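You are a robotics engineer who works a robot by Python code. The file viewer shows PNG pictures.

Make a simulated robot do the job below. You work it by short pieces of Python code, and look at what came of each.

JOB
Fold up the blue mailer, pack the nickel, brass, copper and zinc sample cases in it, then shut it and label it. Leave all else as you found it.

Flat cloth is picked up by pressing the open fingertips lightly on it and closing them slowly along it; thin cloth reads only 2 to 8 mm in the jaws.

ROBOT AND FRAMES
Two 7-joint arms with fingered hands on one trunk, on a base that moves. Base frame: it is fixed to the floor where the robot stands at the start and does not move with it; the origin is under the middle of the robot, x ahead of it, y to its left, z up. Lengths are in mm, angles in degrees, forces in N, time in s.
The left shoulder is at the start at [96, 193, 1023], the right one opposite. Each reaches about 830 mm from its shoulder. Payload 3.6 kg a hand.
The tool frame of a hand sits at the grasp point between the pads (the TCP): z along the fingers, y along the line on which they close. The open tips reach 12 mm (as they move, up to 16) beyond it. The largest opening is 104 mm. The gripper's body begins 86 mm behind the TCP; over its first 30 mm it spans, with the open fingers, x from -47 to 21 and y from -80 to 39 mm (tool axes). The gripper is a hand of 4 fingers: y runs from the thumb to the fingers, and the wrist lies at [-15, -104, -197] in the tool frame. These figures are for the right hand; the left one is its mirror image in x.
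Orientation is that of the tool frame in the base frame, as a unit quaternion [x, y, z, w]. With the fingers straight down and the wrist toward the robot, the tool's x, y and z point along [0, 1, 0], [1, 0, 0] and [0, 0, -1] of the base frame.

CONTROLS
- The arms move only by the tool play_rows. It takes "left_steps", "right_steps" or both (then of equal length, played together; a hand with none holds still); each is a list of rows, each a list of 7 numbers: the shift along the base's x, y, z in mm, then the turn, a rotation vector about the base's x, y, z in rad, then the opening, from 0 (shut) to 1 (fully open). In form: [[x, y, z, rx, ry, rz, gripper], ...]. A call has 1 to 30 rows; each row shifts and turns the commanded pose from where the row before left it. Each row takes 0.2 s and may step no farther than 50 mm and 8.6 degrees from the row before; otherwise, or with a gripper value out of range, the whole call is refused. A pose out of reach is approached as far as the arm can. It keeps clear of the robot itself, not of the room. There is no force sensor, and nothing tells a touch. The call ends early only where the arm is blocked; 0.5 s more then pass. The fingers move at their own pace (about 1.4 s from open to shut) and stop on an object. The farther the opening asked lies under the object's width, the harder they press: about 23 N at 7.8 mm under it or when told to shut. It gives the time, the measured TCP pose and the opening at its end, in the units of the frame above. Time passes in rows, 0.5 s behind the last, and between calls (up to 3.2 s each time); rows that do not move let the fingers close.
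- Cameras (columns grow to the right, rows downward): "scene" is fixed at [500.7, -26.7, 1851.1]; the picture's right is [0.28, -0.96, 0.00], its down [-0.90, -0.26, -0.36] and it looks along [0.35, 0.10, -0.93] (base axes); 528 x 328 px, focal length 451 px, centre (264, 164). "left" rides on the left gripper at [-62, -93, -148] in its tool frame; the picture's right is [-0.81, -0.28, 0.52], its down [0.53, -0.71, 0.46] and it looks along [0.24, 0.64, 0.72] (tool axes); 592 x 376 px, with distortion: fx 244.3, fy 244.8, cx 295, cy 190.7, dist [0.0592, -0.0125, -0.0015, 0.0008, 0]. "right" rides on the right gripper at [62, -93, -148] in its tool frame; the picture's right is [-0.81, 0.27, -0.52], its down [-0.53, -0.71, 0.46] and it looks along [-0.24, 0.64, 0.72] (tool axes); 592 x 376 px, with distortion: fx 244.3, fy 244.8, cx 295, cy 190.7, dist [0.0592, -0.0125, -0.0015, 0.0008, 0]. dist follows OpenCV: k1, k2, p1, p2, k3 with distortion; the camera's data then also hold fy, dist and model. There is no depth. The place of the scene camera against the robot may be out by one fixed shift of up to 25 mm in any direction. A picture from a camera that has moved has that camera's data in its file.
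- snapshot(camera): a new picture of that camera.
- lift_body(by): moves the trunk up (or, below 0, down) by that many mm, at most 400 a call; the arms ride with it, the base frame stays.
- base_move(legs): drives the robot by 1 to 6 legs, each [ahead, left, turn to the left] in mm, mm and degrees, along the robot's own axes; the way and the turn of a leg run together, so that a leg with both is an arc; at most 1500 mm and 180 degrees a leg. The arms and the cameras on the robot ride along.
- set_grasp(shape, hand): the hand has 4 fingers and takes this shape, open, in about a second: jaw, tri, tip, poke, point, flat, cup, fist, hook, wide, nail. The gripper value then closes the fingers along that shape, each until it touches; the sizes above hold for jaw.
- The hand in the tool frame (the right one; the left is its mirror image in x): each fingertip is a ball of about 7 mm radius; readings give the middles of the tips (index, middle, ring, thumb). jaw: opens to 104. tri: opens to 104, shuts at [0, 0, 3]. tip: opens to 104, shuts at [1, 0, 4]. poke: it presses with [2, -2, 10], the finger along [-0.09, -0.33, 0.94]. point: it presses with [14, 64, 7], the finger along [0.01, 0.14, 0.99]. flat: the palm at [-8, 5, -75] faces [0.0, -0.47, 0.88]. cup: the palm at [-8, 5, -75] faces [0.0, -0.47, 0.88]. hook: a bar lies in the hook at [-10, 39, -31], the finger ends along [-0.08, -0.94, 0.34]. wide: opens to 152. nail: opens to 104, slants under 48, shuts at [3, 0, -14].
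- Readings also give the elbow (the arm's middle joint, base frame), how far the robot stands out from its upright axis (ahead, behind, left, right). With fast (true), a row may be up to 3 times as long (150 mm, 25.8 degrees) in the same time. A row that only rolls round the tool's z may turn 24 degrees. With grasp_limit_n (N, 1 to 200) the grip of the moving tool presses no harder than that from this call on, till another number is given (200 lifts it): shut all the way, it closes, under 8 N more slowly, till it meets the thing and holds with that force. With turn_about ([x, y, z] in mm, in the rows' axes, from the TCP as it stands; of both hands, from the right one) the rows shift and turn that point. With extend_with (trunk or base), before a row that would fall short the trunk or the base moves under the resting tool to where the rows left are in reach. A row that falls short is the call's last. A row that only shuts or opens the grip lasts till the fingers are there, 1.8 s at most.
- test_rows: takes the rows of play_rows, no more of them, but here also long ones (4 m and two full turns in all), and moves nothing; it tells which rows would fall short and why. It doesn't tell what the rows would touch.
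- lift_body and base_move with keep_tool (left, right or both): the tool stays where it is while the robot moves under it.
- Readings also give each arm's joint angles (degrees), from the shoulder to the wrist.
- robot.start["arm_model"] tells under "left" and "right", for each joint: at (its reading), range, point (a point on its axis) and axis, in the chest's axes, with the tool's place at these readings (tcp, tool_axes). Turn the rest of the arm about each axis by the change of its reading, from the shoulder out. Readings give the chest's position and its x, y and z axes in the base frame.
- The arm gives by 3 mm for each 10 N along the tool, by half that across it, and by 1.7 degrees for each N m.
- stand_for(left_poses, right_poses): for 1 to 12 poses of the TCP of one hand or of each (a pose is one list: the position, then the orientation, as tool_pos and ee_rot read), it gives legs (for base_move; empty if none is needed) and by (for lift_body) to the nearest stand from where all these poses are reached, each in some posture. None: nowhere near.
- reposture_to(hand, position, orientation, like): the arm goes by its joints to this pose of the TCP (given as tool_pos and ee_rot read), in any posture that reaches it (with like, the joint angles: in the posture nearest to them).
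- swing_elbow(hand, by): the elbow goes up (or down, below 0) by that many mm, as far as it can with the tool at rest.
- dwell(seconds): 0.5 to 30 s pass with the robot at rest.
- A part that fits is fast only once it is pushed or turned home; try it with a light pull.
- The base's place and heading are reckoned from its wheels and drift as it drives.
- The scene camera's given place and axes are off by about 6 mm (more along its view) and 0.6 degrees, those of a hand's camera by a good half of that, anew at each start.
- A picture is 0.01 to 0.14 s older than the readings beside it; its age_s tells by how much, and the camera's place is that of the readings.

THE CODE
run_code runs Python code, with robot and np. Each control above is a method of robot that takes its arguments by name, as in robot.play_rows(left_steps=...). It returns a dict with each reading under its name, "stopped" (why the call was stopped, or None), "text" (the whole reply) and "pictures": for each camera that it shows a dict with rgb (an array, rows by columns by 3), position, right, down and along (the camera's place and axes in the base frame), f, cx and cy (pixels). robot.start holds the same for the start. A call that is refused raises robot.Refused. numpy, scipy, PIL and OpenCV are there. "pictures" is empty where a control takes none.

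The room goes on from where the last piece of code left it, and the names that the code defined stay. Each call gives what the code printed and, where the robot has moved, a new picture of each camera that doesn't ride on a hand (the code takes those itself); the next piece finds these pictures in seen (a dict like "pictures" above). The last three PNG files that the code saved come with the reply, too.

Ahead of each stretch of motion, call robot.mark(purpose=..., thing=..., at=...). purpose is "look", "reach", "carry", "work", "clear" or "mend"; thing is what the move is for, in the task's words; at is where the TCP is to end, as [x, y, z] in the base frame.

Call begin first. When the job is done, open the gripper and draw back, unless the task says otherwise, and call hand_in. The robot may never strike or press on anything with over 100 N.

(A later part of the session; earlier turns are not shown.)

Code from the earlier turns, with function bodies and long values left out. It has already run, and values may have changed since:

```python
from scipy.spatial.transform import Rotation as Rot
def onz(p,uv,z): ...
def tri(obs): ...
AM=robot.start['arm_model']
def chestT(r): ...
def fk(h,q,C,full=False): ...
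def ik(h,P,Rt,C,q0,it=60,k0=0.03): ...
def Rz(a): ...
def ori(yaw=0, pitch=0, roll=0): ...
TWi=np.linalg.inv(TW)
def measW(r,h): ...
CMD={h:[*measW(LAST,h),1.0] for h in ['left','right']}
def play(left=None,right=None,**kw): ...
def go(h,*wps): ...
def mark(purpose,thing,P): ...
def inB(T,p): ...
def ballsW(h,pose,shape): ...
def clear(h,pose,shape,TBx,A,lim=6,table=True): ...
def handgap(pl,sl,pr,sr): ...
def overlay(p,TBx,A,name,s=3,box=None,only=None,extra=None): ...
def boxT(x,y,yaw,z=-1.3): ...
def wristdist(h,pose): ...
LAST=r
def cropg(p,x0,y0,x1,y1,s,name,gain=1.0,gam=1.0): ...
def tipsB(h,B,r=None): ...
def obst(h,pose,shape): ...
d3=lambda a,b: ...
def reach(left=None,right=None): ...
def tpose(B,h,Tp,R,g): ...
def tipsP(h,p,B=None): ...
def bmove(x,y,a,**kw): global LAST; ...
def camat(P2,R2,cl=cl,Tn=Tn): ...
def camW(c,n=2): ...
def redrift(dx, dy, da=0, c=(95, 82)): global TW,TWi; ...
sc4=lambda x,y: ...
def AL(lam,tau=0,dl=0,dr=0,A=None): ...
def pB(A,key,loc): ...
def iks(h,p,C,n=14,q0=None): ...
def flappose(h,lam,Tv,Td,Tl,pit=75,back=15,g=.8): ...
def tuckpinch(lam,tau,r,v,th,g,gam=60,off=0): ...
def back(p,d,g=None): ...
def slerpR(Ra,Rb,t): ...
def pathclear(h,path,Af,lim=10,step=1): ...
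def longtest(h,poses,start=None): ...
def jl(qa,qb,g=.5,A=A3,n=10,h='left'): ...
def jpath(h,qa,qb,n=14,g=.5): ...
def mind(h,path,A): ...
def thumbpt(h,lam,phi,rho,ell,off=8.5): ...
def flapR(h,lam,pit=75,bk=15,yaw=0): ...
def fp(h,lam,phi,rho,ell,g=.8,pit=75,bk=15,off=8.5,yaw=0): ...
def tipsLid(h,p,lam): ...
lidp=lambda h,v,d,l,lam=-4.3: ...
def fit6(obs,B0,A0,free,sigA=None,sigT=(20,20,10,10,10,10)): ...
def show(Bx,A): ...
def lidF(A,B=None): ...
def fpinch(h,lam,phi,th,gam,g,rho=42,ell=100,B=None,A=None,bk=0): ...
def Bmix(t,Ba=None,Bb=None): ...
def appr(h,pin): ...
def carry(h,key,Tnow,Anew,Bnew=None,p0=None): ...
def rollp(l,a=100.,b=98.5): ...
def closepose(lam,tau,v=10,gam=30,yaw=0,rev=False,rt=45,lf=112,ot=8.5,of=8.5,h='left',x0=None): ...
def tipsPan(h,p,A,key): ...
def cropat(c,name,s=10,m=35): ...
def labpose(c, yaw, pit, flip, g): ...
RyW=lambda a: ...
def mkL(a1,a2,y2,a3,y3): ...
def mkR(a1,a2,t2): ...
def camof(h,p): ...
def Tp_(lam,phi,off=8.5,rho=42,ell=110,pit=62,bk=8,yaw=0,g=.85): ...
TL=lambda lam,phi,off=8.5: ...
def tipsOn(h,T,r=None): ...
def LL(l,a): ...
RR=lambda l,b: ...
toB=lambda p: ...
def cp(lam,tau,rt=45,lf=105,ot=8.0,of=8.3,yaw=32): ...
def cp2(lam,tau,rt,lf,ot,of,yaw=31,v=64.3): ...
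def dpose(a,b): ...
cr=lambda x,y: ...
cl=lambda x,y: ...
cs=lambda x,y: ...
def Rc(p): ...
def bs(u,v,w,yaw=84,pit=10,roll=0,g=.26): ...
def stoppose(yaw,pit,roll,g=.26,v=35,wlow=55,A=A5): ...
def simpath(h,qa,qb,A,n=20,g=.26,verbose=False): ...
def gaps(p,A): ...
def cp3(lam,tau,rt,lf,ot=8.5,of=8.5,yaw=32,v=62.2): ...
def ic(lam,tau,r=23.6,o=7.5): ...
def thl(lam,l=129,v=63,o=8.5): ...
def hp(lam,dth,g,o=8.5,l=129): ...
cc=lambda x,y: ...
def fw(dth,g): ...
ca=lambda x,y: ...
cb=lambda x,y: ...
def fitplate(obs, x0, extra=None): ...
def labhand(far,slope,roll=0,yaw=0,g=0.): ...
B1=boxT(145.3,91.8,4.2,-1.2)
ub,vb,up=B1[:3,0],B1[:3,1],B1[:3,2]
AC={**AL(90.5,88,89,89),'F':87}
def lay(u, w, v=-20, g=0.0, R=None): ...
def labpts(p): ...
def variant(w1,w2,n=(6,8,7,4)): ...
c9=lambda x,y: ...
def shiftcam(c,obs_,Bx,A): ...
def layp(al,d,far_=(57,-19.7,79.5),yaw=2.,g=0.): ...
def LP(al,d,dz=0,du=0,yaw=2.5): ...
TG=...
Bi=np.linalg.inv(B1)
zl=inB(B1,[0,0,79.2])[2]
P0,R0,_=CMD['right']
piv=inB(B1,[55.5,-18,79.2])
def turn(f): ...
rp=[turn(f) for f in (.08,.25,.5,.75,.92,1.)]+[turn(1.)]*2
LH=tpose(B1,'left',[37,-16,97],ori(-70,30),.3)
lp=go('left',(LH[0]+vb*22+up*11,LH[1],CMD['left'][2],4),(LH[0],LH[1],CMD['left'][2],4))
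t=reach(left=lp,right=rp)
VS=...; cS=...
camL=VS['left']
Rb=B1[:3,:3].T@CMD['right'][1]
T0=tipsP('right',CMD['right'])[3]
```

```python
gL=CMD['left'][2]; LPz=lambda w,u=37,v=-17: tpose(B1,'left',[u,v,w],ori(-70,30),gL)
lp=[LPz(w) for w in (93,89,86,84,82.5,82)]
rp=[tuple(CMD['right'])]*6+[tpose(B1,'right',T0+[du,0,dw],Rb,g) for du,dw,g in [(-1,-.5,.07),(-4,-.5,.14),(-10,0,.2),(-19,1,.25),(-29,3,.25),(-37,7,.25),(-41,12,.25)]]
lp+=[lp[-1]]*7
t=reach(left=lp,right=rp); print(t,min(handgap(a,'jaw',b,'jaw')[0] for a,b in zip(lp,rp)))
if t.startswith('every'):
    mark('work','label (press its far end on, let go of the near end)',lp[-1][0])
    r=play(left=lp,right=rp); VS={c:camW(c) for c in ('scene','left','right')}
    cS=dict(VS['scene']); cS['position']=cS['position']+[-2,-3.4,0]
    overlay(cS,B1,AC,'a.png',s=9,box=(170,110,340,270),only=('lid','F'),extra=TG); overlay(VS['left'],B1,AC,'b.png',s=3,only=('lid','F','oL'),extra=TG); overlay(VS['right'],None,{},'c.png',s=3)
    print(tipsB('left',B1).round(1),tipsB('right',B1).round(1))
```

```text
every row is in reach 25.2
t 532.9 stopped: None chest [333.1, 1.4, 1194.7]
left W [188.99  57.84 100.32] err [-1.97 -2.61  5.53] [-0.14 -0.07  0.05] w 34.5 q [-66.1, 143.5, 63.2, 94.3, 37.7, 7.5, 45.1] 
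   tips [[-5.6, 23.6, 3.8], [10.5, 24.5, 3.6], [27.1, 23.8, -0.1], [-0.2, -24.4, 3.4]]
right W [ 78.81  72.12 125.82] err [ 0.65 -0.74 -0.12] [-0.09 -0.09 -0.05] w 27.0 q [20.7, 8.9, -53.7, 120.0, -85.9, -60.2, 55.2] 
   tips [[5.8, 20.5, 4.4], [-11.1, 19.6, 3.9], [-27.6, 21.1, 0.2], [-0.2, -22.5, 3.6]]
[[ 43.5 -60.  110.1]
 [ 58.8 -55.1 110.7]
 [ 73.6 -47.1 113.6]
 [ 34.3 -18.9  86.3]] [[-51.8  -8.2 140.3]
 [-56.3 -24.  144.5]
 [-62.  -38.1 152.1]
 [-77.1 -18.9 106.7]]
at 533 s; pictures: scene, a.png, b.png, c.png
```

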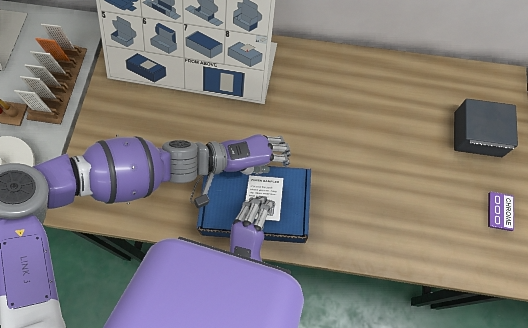

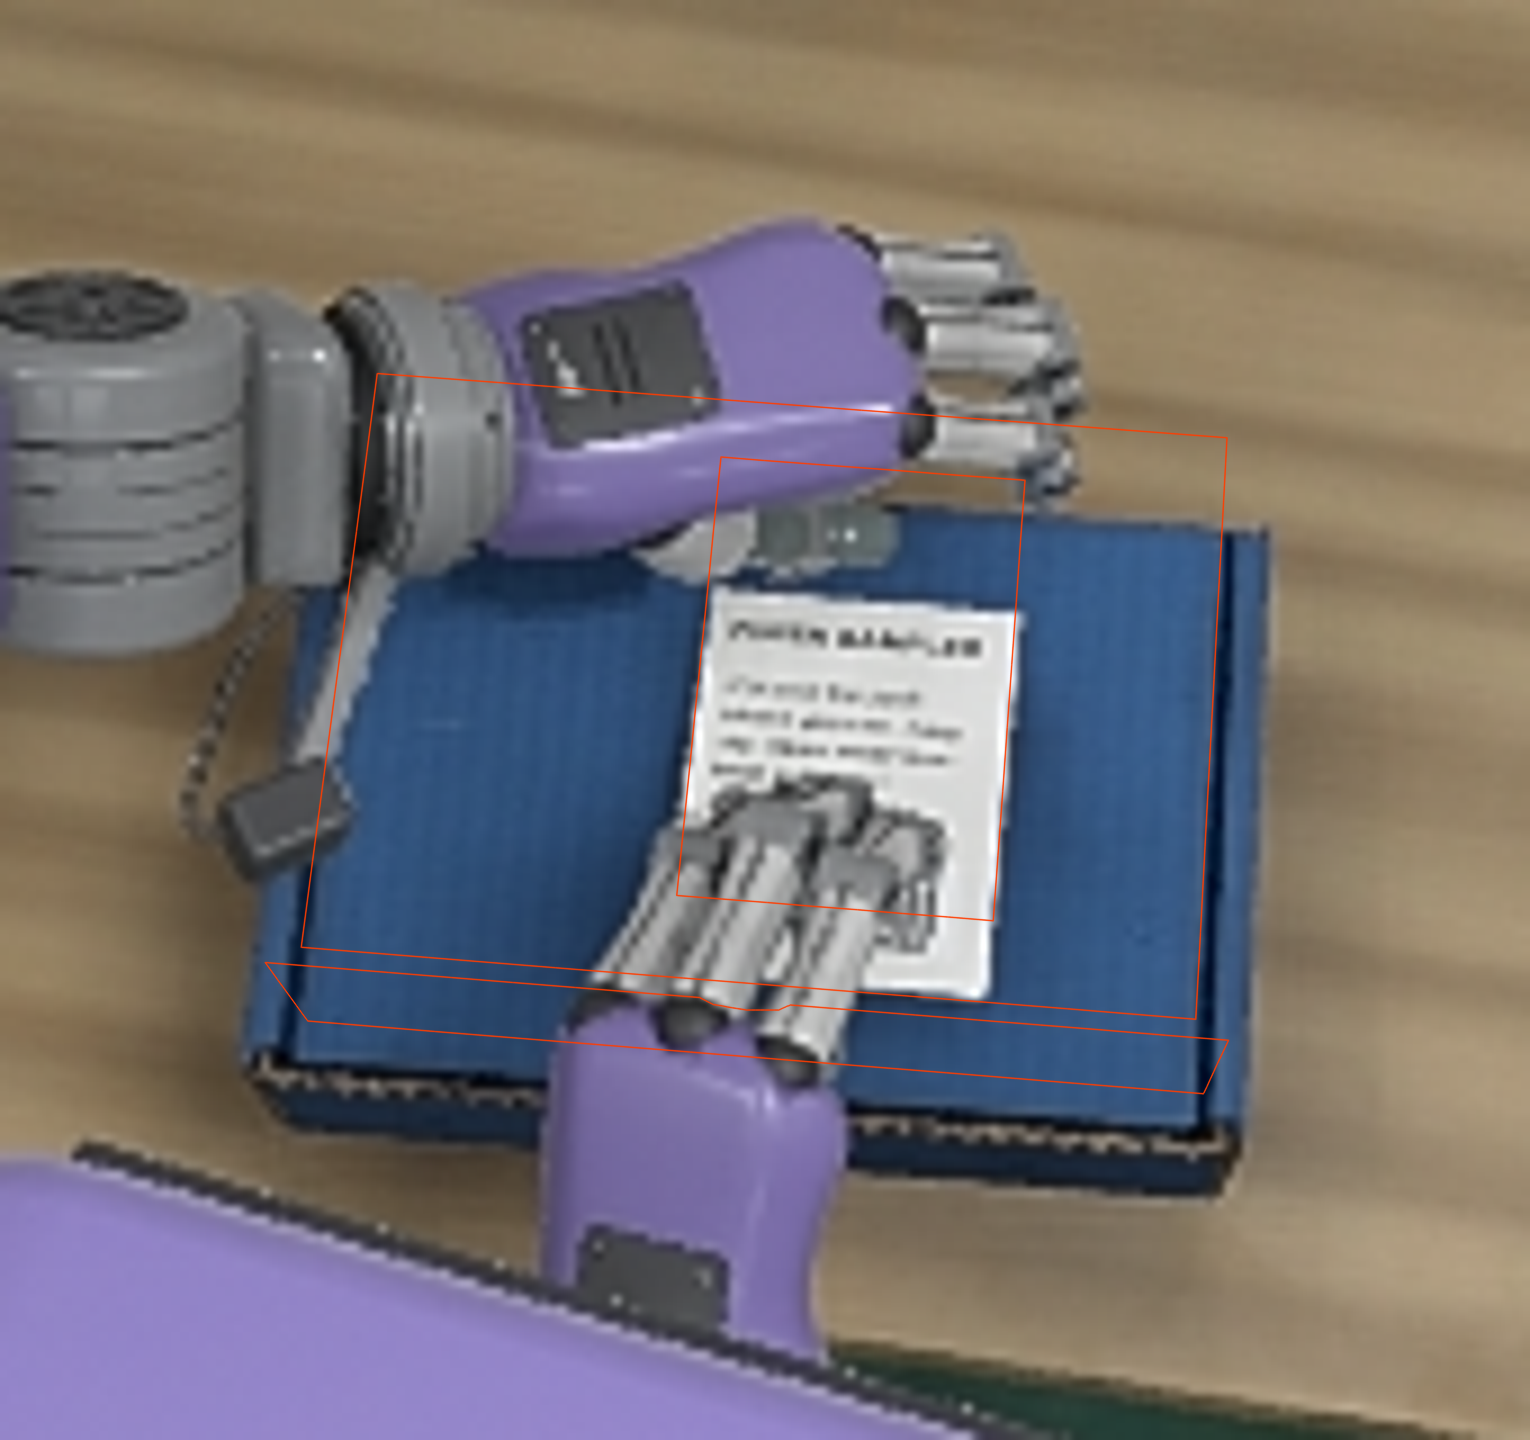

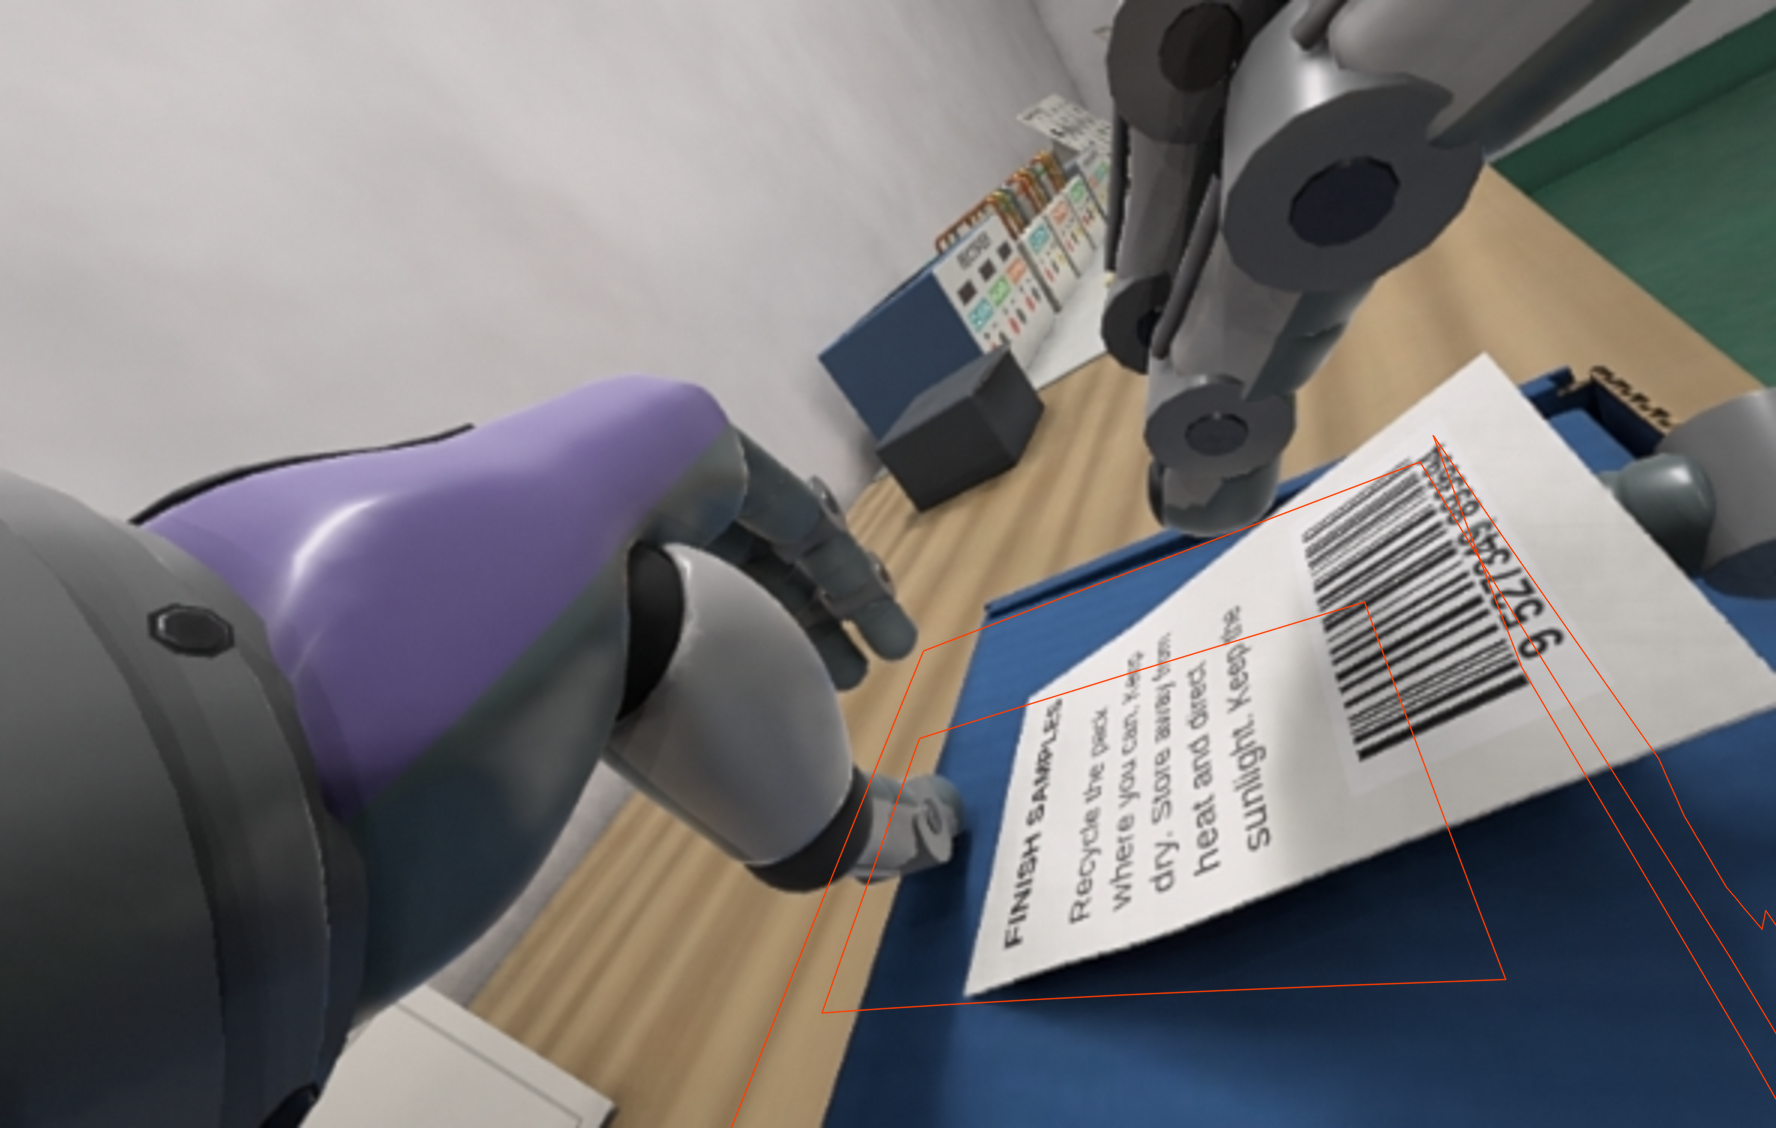

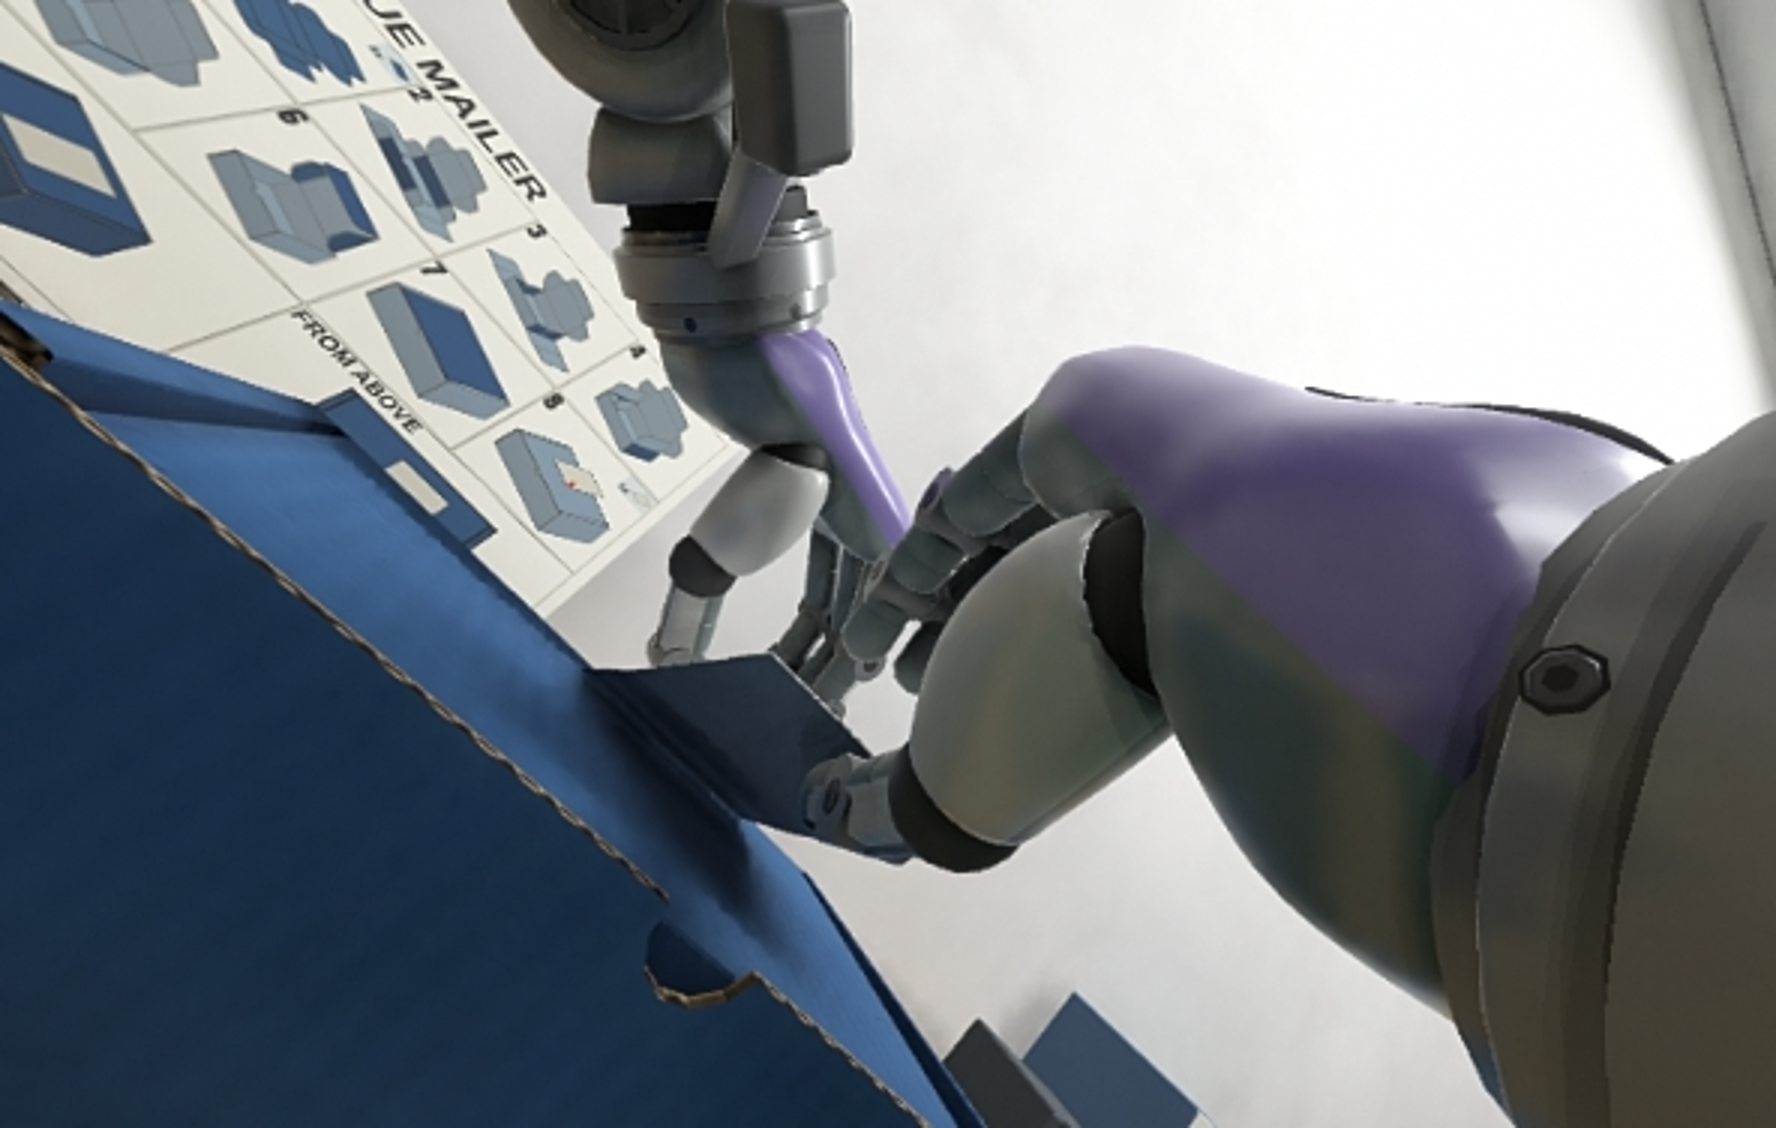

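```python
camS,camL,camR=VS['scene'],VS['left'],VS['right']
obs=[(cS,'oR',[76,-196.5,-1.5],c9(1270,526)),(cS,'oL',[-77.5,196.5,-1.5],c9(242,1056)),(cS,'oR',[-77.5,-196.5,-1.5],c9(1250,1122)),(cS,'base',[-79,-120.5,-1.5],c9(1226,1196)),(cS,'base',[-79,120,-1.5],c9(292,1128)),
(camL,'oR',[76,-196.5,-1.5],d3(985,603)),(camL,'oR',[-77.5,-196.5,-1.5],d3(1563,367)),(camR,'F',[-143.5,0,0],d3(693,1003))]
Bt,A4=fit6(obs,boxT(119,91,5.2,-1.2),AC,['F'],sigA={'F':2},sigT=(20,20,.7,.2,.2,3)); print(Bt.round(3),np.degrees(np.arctan2(Bt[1,0],Bt[0,0])))
Bi=np.linalg.inv(Bt)
for nm,a,b in [('FL',d3(964,996),c9(712,587)),('FR',d3(1030,696),c9(1024,612)),('NR',d3(1486,352),c9(987,1001))]:
    X,e=tri([(camL,a),(cS,b)]); print(nm,inB(Bi,X).round(1),np.round(e,1),'on lid:',inB(Bi,onz(camL,a,zl)[0]).round(1),inB(Bi,onz(cS,b,zl)[0]).round(1))
X,e=tri([(camL,d3(964,996)),(camR,d3(586,670))]); print(inB(Bi,X).round(1),e)
print(tipsB('right',Bt).round(1),tipsB('left',Bt).round(1))
overlay(cS,Bt,AC,'a.png',s=9,box=(170,110,340,270),only=('lid','F')); overlay(camL,Bt,AC,'b.png',s=3,only=('lid','F','oR')); cropg(camR,180,190,330,310,11,'c.png',2.2,.7)
```

```text
d [-2.3 -3.1  1.6  0.   0.1 -0.6] {'F': 86.0} lam 90.5 res [0.6, 0.7, 0.2, 0.7, 0.2, 1.7, -0.3, 1.3, -0.4, 1.1, 0.5, -0.7, -5.8, -0.1, -3.3, 0.1]
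 base corners [[49.4, -37.1, 0.4], [203.9, -24.6, 0.3], [184.6, 212.6, 0.4], [30.1, 200.1, 0.5]]
[[  1.    -0.08   0.   117.  ]
 [  0.08   1.    -0.    87.73]
 [ -0.     0.     1.     0.41]
 [  0.     0.     0.     1.  ]] 4.636562345091776
FL [50.8 19.1 77.5] [0.3 0.3] on lid: [50.3 19.1 77.6] [51.  19.3 77.6]
FR [ 49.1 -59.   78.3] [0.9 0.9] on lid: [ 48.6 -59.8  77.7] [ 50.2 -58.8  77.7]
NR [-59.6 -55.  117.8] [0.4 0.4] on lid: [ -72.1 -140.7   77.6] [-49.2 -55.8  77.6]
[51.1 18.5 76.7] [0.006701911972336488, 0.006701911972342209]
[[-23.4  -6.  138.6]
 [-28.  -21.7 142.9]
 [-33.9 -35.7 150.5]
 [-48.8 -16.5 105. ]] [[ 71.5 -58.5 108.6]
 [ 86.9 -53.7 109.2]
 [101.7 -45.8 112.1]
 [ 62.6 -17.4  84.8]]
at 533 s; pictures: a.png, b.png, c.png
```

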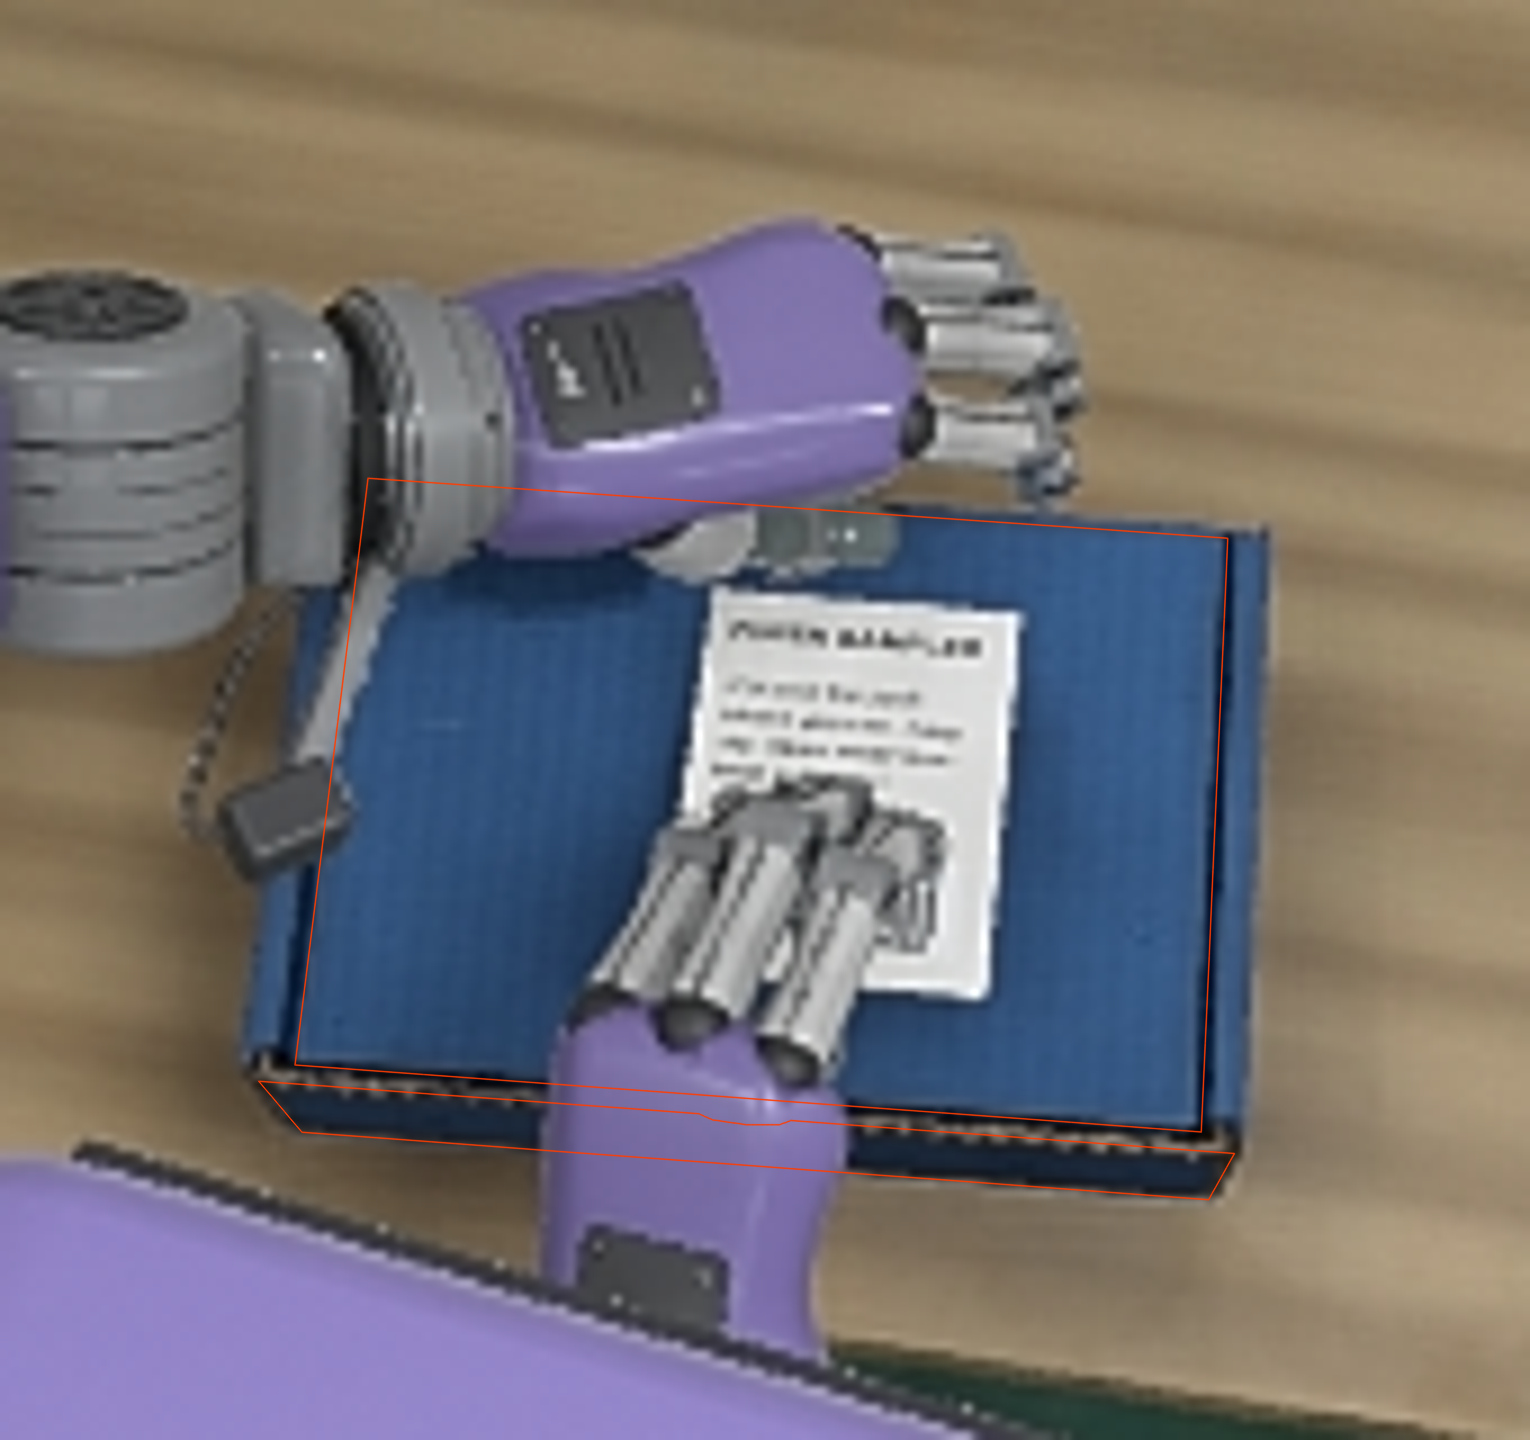

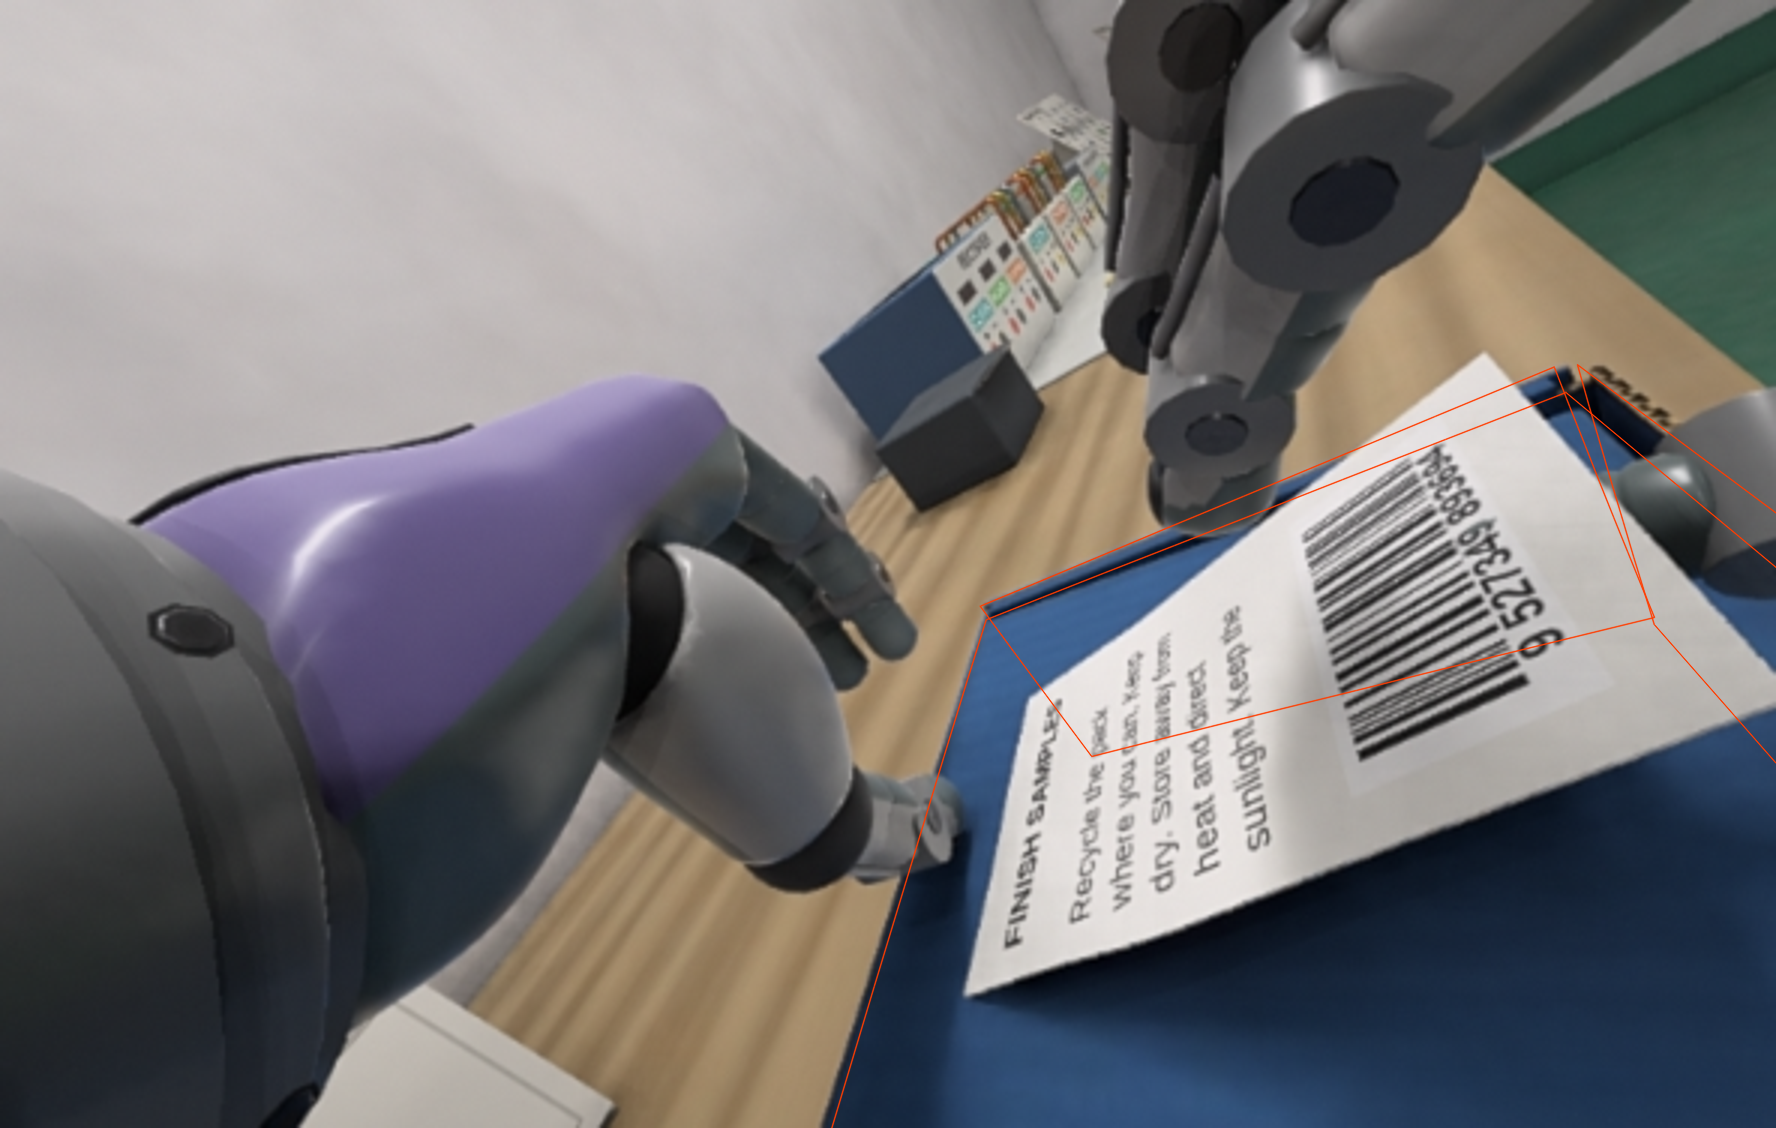

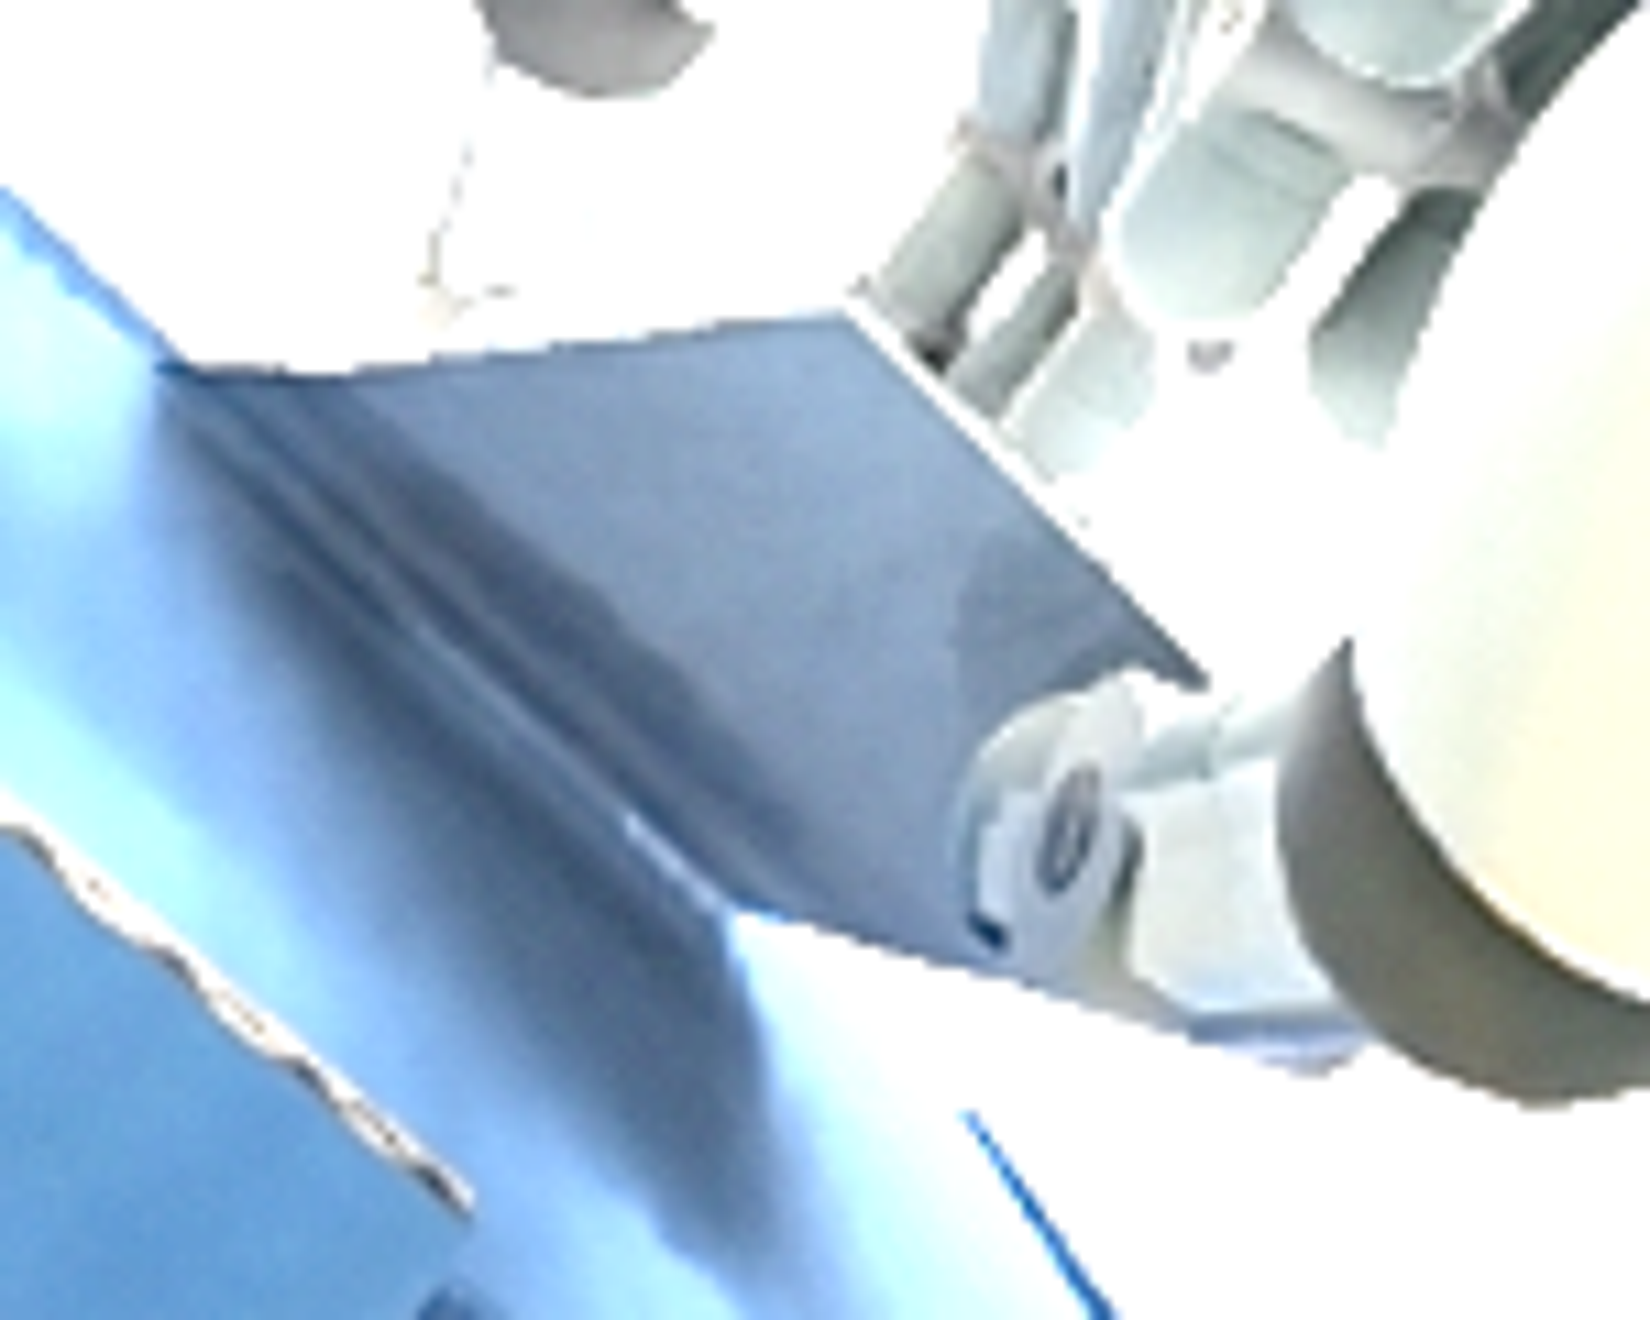

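```python
B1=boxT(117.2,88.3,5.0,-1.2); ub,vb,up=B1[:3,0],B1[:3,1],B1[:3,2]; C=TWi@chestT(LAST); qL=np.array(LAST['left_joint angles'])
TG=[np.array([inB(B1,[a,b,78.5]) for a,b in [(56.5,18.8),(56.5,-58.2),(-58,-58.2),(-58,18.8)]])]
Rb=B1[:3,:3].T@CMD['right'][1]; T0=tipsP('right',CMD['right'])[3]; print(T0.round(1),tipsB('right',B1)[3].round(1))
pr=tpose(B1,'right',[T0[0]+3.5,T0[1],98],Rb,CMD['right'][2]); print(clear('right',pr,'jaw',B1,AC,lim=10))
print('calib: failed pose',ik('left',*CMD['left'][:2],C,qL,it=150)[1:], 'reached pose',ik('left',*measW(LAST,'left'),C,qL,it=150)[1:])
for yaw,pit,roll in [(-70,30,0),(-70,30,-10),(-70,30,10),(-65,30,0),(-60,30,10),(-70,20,0),(-75,20,10),(-70,40,0),(-80,20,0)]:
    p=tpose(B1,'left',[36,-19,80],ori(yaw,pit,roll),gL); q,e,m=ik('left',p[0],p[1],C,qL,it=150)
    print(yaw,pit,roll,q.round(0),np.round(e,1),round(m,1),handgap(p,'jaw',pr,'jaw'),tipsP('left',p)[:3,2].round(0))
print(handgap(CMD['left'],'jaw',CMD['right'],'jaw'))
```

```text
[-48.8 -15.3 109.5] [-49.1 -16.8 106.7]
{'F': (9.4, 'th2', 'in'), 'lid': (5.5, 'th2', 'out'), 'tuck': (8.9, 'th2', 'in')}
calib: failed pose ((np.float64(2.358328629444957), np.float64(0.2644540079206002)), 0.0) reached pose ((np.float64(0.42430106792310956), np.float64(0.04786560999817855)), 0.0)
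-70 30 0 [-66. 139.  71. 102.  27.  -0.  50.] [67.   7.2] 0.0 (21.8, 'thball', 'index3') [102. 102. 106.]
-70 30 -10 [-59. 147.  50.  96.  65.  17.  32.] [0. 0.] 0.2 (31.2, 'thball', 'index3') [103. 100. 101.]
-70 30 10 [-64. 142.  58. 106. -47. -13. 121.] [0. 0.] 1.6 (11.2, 'thball', 'index3') [101. 104. 111.]
-65 30 0 [-66. 141.  62. 104. -43. -10. 126.] [5.4 0.6] 0.0 (18.0, 'thball', 'index3') [102. 102. 106.]
-60 30 10 [-61. 145.  53. 111. -29. -28. 110.] [0. 0.] 1.5 (2.1, 'cam', 'palm') [101. 104. 111.]
-70 20 0 [-58. 147.  56. 100.  38.  -2.  51.] [1.7 0.2] 0.0 (21.8, 'thball', 'index3') [95. 95. 99.]
-75 20 10 [-60. 146.  58. 104.  20.  -7.  58.] [0. 0.] 0.7 (13.3, 'thball', 'index3') [ 94.  97. 104.]
-70 40 0 [-66. 130.  88. 112. -63.  -2. 127.] [217.6  25.4] 0.0 (24.3, 'thball', 'index3') [109. 109. 113.]
-80 20 0 [-57. 147.  53.  94.   4.  11.  82.] [21.5  2.6] 0.0 (27.5, 'thball', 'index3') [95. 95. 99.]
(52.6, 'cam', 'index1')
at 533 s; pictures: none, as the robot has not moved
```

```python
def simL(qa,qb,n=24):
    path=jpath('left',qa,qb,n,gL); md=mind('left',path,AC); gap=min(handgap(p,'jaw',CMD['right'],'jaw')[0] for p in path)
    P=np.array([p[0] for p in path]); a,b=P[0],P[-1]; d=(b-a)/np.linalg.norm(b-a); dev=np.linalg.norm((P-a)-np.outer(np.clip((P-a)@d,0,np.linalg.norm(b-a)),d),axis=1).max()
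    low=min((ballsW('left',p,'jaw')[0][:,2]-ballsW('left',p,'jaw')[1]).min() for p in path); ob=[obst('left',p,'jaw') for p in path]; ob=[o for o in ob if o]
    return f"box{md:.0f} gap{gap:.0f} dev{dev:.0f} zmin{P[:,2].min():.0f} xmax{P[:,0].max():.0f} low{low:.0f} len{np.linalg.norm(np.diff(P,axis=0),axis=1).sum():.0f} {ob[:1]}"
PRESS=lambda u,v,w,yaw=-90,pit=30,roll=-10: tpose(B1,'left',[u,v,w],ori(yaw,pit,roll),gL)
pp=PRESS(36,-19,81); print(wristdist('left',pp),handgap(pp,'jaw',pr,'jaw'),[(q.round(0).tolist(),round(m)) for q,m,el in iks('left',pp,C,n=20)[:5]])
for S_ in ([185,150,170],[180,210,200]):
    Sp=(np.array(S_,float),CMD['left'][1],gL); qa,e,m=ik('left',Sp[0],Sp[1],C,qL,it=80); print('S',S_,qa.round(0),np.round(e))
    for E_ in ([170,140,170],[175,190,200]):
        Ep=(np.array(E_,float),B1[:3,:3]@ori(-82,30,-6),gL)
        for q,m,el in iks('left',Ep,C,n=24)[:6]:
            if q[0]>20: print('   E',E_,q.round(0),round(m),simL(qa,q))
```

```text
502 (44.8, 'thball', 'index3') [([92.0, 34.0, -84.0, 78.0, -40.0, 43.0, 109.0], 57), ([80.0, 31.0, -63.0, 78.0, -60.0, 52.0, 119.0], 53), ([70.0, 24.0, -43.0, 78.0, 103.0, -64.0, -56.0], 47), ([68.0, 22.0, -39.0, 78.0, -80.0, 66.0, 125.0], 45), ([106.0, 33.0, -107.0, 79.0, -12.0, 38.0, 91.0], 40)]
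S [185, 150, 170] [-43. 134.  43. 101.  37.  20.  53.] [0. 0.]
   E [170, 140, 170] [106.  51. -92.  92. -31.  38. 110.] 52 box63 gap76 dev318 zmin157 xmax212 low132 len690 []
   E [170, 140, 170] [ 92.  49. -72.  92. -49.  44. 121.] 51 box63 gap76 dev303 zmin158 xmax210 low133 len661 []
   E [170, 140, 170] [ 68.  36. -33.  92. 102. -65. -46.] 50 box41 gap76 dev430 zmin86 xmax261 low69 len994 []
   E [170, 140, 170] [ 63.  25. -17.  92.  90. -78. -45.] 37 box38 gap76 dev451 zmin73 xmax264 low56 len1057 []
   E [170, 140, 170] [ 64.  29. -22.  92. -86.  74. 135.] 37 box53 gap76 dev282 zmin146 xmax202 low121 len645 []
   E [175, 190, 200] [106.  56. -87.  90. -32.  47. 111.] 54 box70 gap96 dev275 zmin170 xmax213 low148 len635 []
   E [175, 190, 200] [ 88.  53. -60.  90. -51.  55. 122.] 50 box70 gap96 dev256 zmin170 xmax210 low148 len601 []
   E [175, 190, 200] [ 78.  47. -43.  90. -62.  62. 128.] 44 box70 gap96 dev246 zmin170 xmax208 low148 len587 []
   E [175, 190, 200] [ 81.  49. -48.  90. 121. -60. -53.] 43 box70 gap96 dev391 zmin124 xmax264 low106 len933 []
   E [175, 190, 200] [ 68.  35. -21.  90. -79.  77. 134.] 38 box70 gap96 dev242 zmin170 xmax204 low148 len597 []
   E [175, 190, 200] [ 68.  35. -21.  90. 101. -77. -46.] 38 box70 gap96 dev410 zmin114 xmax269 low97 len991 []
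S [180, 210, 200] [-33. 128.  35. 101.  27.  28.  64.] [0. 0.]
   E [170, 140, 170] [103.  51. -88.  92. -36.  39. 113.] 52 box62 gap76 dev239 zmin157 xmax190 low132 len586 []
   E [170, 140, 170] [ 69.  37. -34.  92. 103. -64. -46.] 51 box40 gap76 dev364 zmin92 xmax249 low74 len918 []
   E [170, 140, 170] [ 63.  27. -19.  92. -88.  76. 135.] 37 box52 gap76 dev214 zmin142 xmax183 low118 len560 []
   E [170, 140, 170] [ 61.  21. -12.  92.  86. -83. -45.] 32 box35 gap76 dev395 zmin74 xmax254 low57 len1006 []
   E [170, 140, 170] [ 137.   40. -140.   92. -153.  -37. -113.] 7 box71 gap76 dev388 zmin153 xmax260 low86 len940 []
   E [175, 190, 200] [113.  56. -97.  90. -24.  45. 106.] 50 box96 gap115 dev248 zmin185 xmax191 low160 len547 []
   E [175, 190, 200] [ 75.  45. -37.  90. 114. -65. -50.] 50 box87 gap115 dev373 zmin125 xmax255 low107 len880 []
   E [175, 190, 200] [ 67.  34. -20.  90. 100. -78. -46.] 37 box86 gap115 dev390 zmin117 xmax259 low100 len927 []
   E [175, 190, 200] [141. -15. 141.  90. 104. 103.  43.] 6 box61 gap115 dev906 zmin-11 xmax205 low-42 len2709 [{'zinc': (4, 'ring1')}]
   E [175, 190, 200] [ 139.  -17.  137.   90.  -73. -106. -136.] 6 box70 gap115 dev958 zmin-25 xmax269 low-43 len2843 [{'zinc': (7, 'index2')}]
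at 533 s; pictures: none, as the robot has not moved
```

```python
from scipy.optimize import minimize
rgL=np.array(AM['left']['range'])
def bestq(p,q0):
    def con(x): P,R=fk('left',x[:7],C); return np.r_[(P-p[0])/100,Rot.from_matrix(R@p[1].T).as_rotvec()*3]
    s=minimize(lambda x:-x[7]/10,np.r_[q0,0],method='SLSQP',constraints=[{'type':'eq','fun':con},{'type':'ineq','fun':lambda x:np.r_[x[:7]-rgL[:,0]-x[7],rgL[:,1]-x[:7]-x[7]]/10}],options={'maxiter':150})
    return s.x[:7],s.x[7],np.abs(con(s.x)).max()
print('failed pose',bestq(CMD['left'],qL))
for u,v in ((36,-19),(34,-5)):
  for yaw,pit,roll in [(-70,30,0),(-70,30,10),(-75,30,15),(-80,30,15),(-85,30,20),(-80,40,15),(-65,35,5),(-75,20,15)]:
    p=tpose(B1,'left',[u,v,80],ori(yaw,pit,roll),gL); q,m,e=bestq(p,qL)
    print(u,v,yaw,pit,roll,q.round(0),round(m,1),round(e,3),handgap(p,'jaw',pr,'jaw'))
```

```text
failed pose (array([-63.82, 144.82,  58.55,  93.63,  53.56,  10.2 ,  30.93]), np.float64(2.1798271995520975), np.float64(2.579814552529464e-10))
36 -19 -70 30 0 [-73. 139.  71. 101.  37.   0.  40.] -7.0 0.0 (21.8, 'thball', 'index3')
36 -19 -70 30 10 [-62. 143.  56. 106. -52. -14. 127.] 3.7 0.0 (11.2, 'thball', 'index3')
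36 -19 -75 30 15 [-62. 143.  55. 105. -65. -13. 133.] 3.7 0.0 (7.0, 'palm', 'middle2')
36 -19 -80 30 15 [-62. 143.  56. 102.  79.  11. -12.] 3.6 0.0 (7.7, 'palm', 'middle2')
36 -19 -85 30 20 [-62. 143.  55. 101.  63.  13.  -3.] 3.6 0.0 (0.5, 'palm', 'middle2')
36 -19 -80 40 15 [-63. 144.  50.  98.  70.  28.  -5.] 3.0 0.0 (9.0, 'palm', 'index2')
36 -19 -65 35 5 [-62. 143.  52. 106. -61. -22. 142.] 3.7 0.0 (13.6, 'thball', 'index3')
36 -19 -75 20 15 [-63. 144.  62. 106.  20. -12.  50.] 2.5 0.0 (7.4, 'thball', 'index3')
34 -5 -70 30 0 [-61. 142.  54. 102.  87.  11.  -3.] 5.1 0.0 (27.6, 'thball', 'index2')
34 -5 -70 30 10 [-61. 142.  53. 107. -58. -15. 133.] 5.3 0.0 (15.1, 'palm', 'middle2')
34 -5 -75 30 15 [-61. 142.  53. 106. -72. -14. 140.] 5.3 0.0 (8.2, 'palm', 'middle2')
34 -5 -80 30 15 [-61. 142.  53. 103.  76.  13. -10.] 5.2 0.0 (9.7, 'index1', 'middle2')
34 -5 -85 30 20 [-61. 142.  53. 102.  62.  14.  -3.] 5.2 0.0 (1.9, 'index1', 'middle2')
34 -5 -80 40 15 [-62. 143.  48.  99.  69.  29.  -4.] 4.4 0.0 (10.7, 'index1', 'middle2')
34 -5 -65 35 5 [-61. 142.  50. 107. -65. -23. 146.] 5.3 0.0 (20.3, 'palm', 'index2')
34 -5 -75 20 15 [-62. 143.  60. 108.  15. -11.  56.] 4.3 0.0 (9.2, 'palm', 'middle2')
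at 533 s; pictures: none, as the robot has not moved
```

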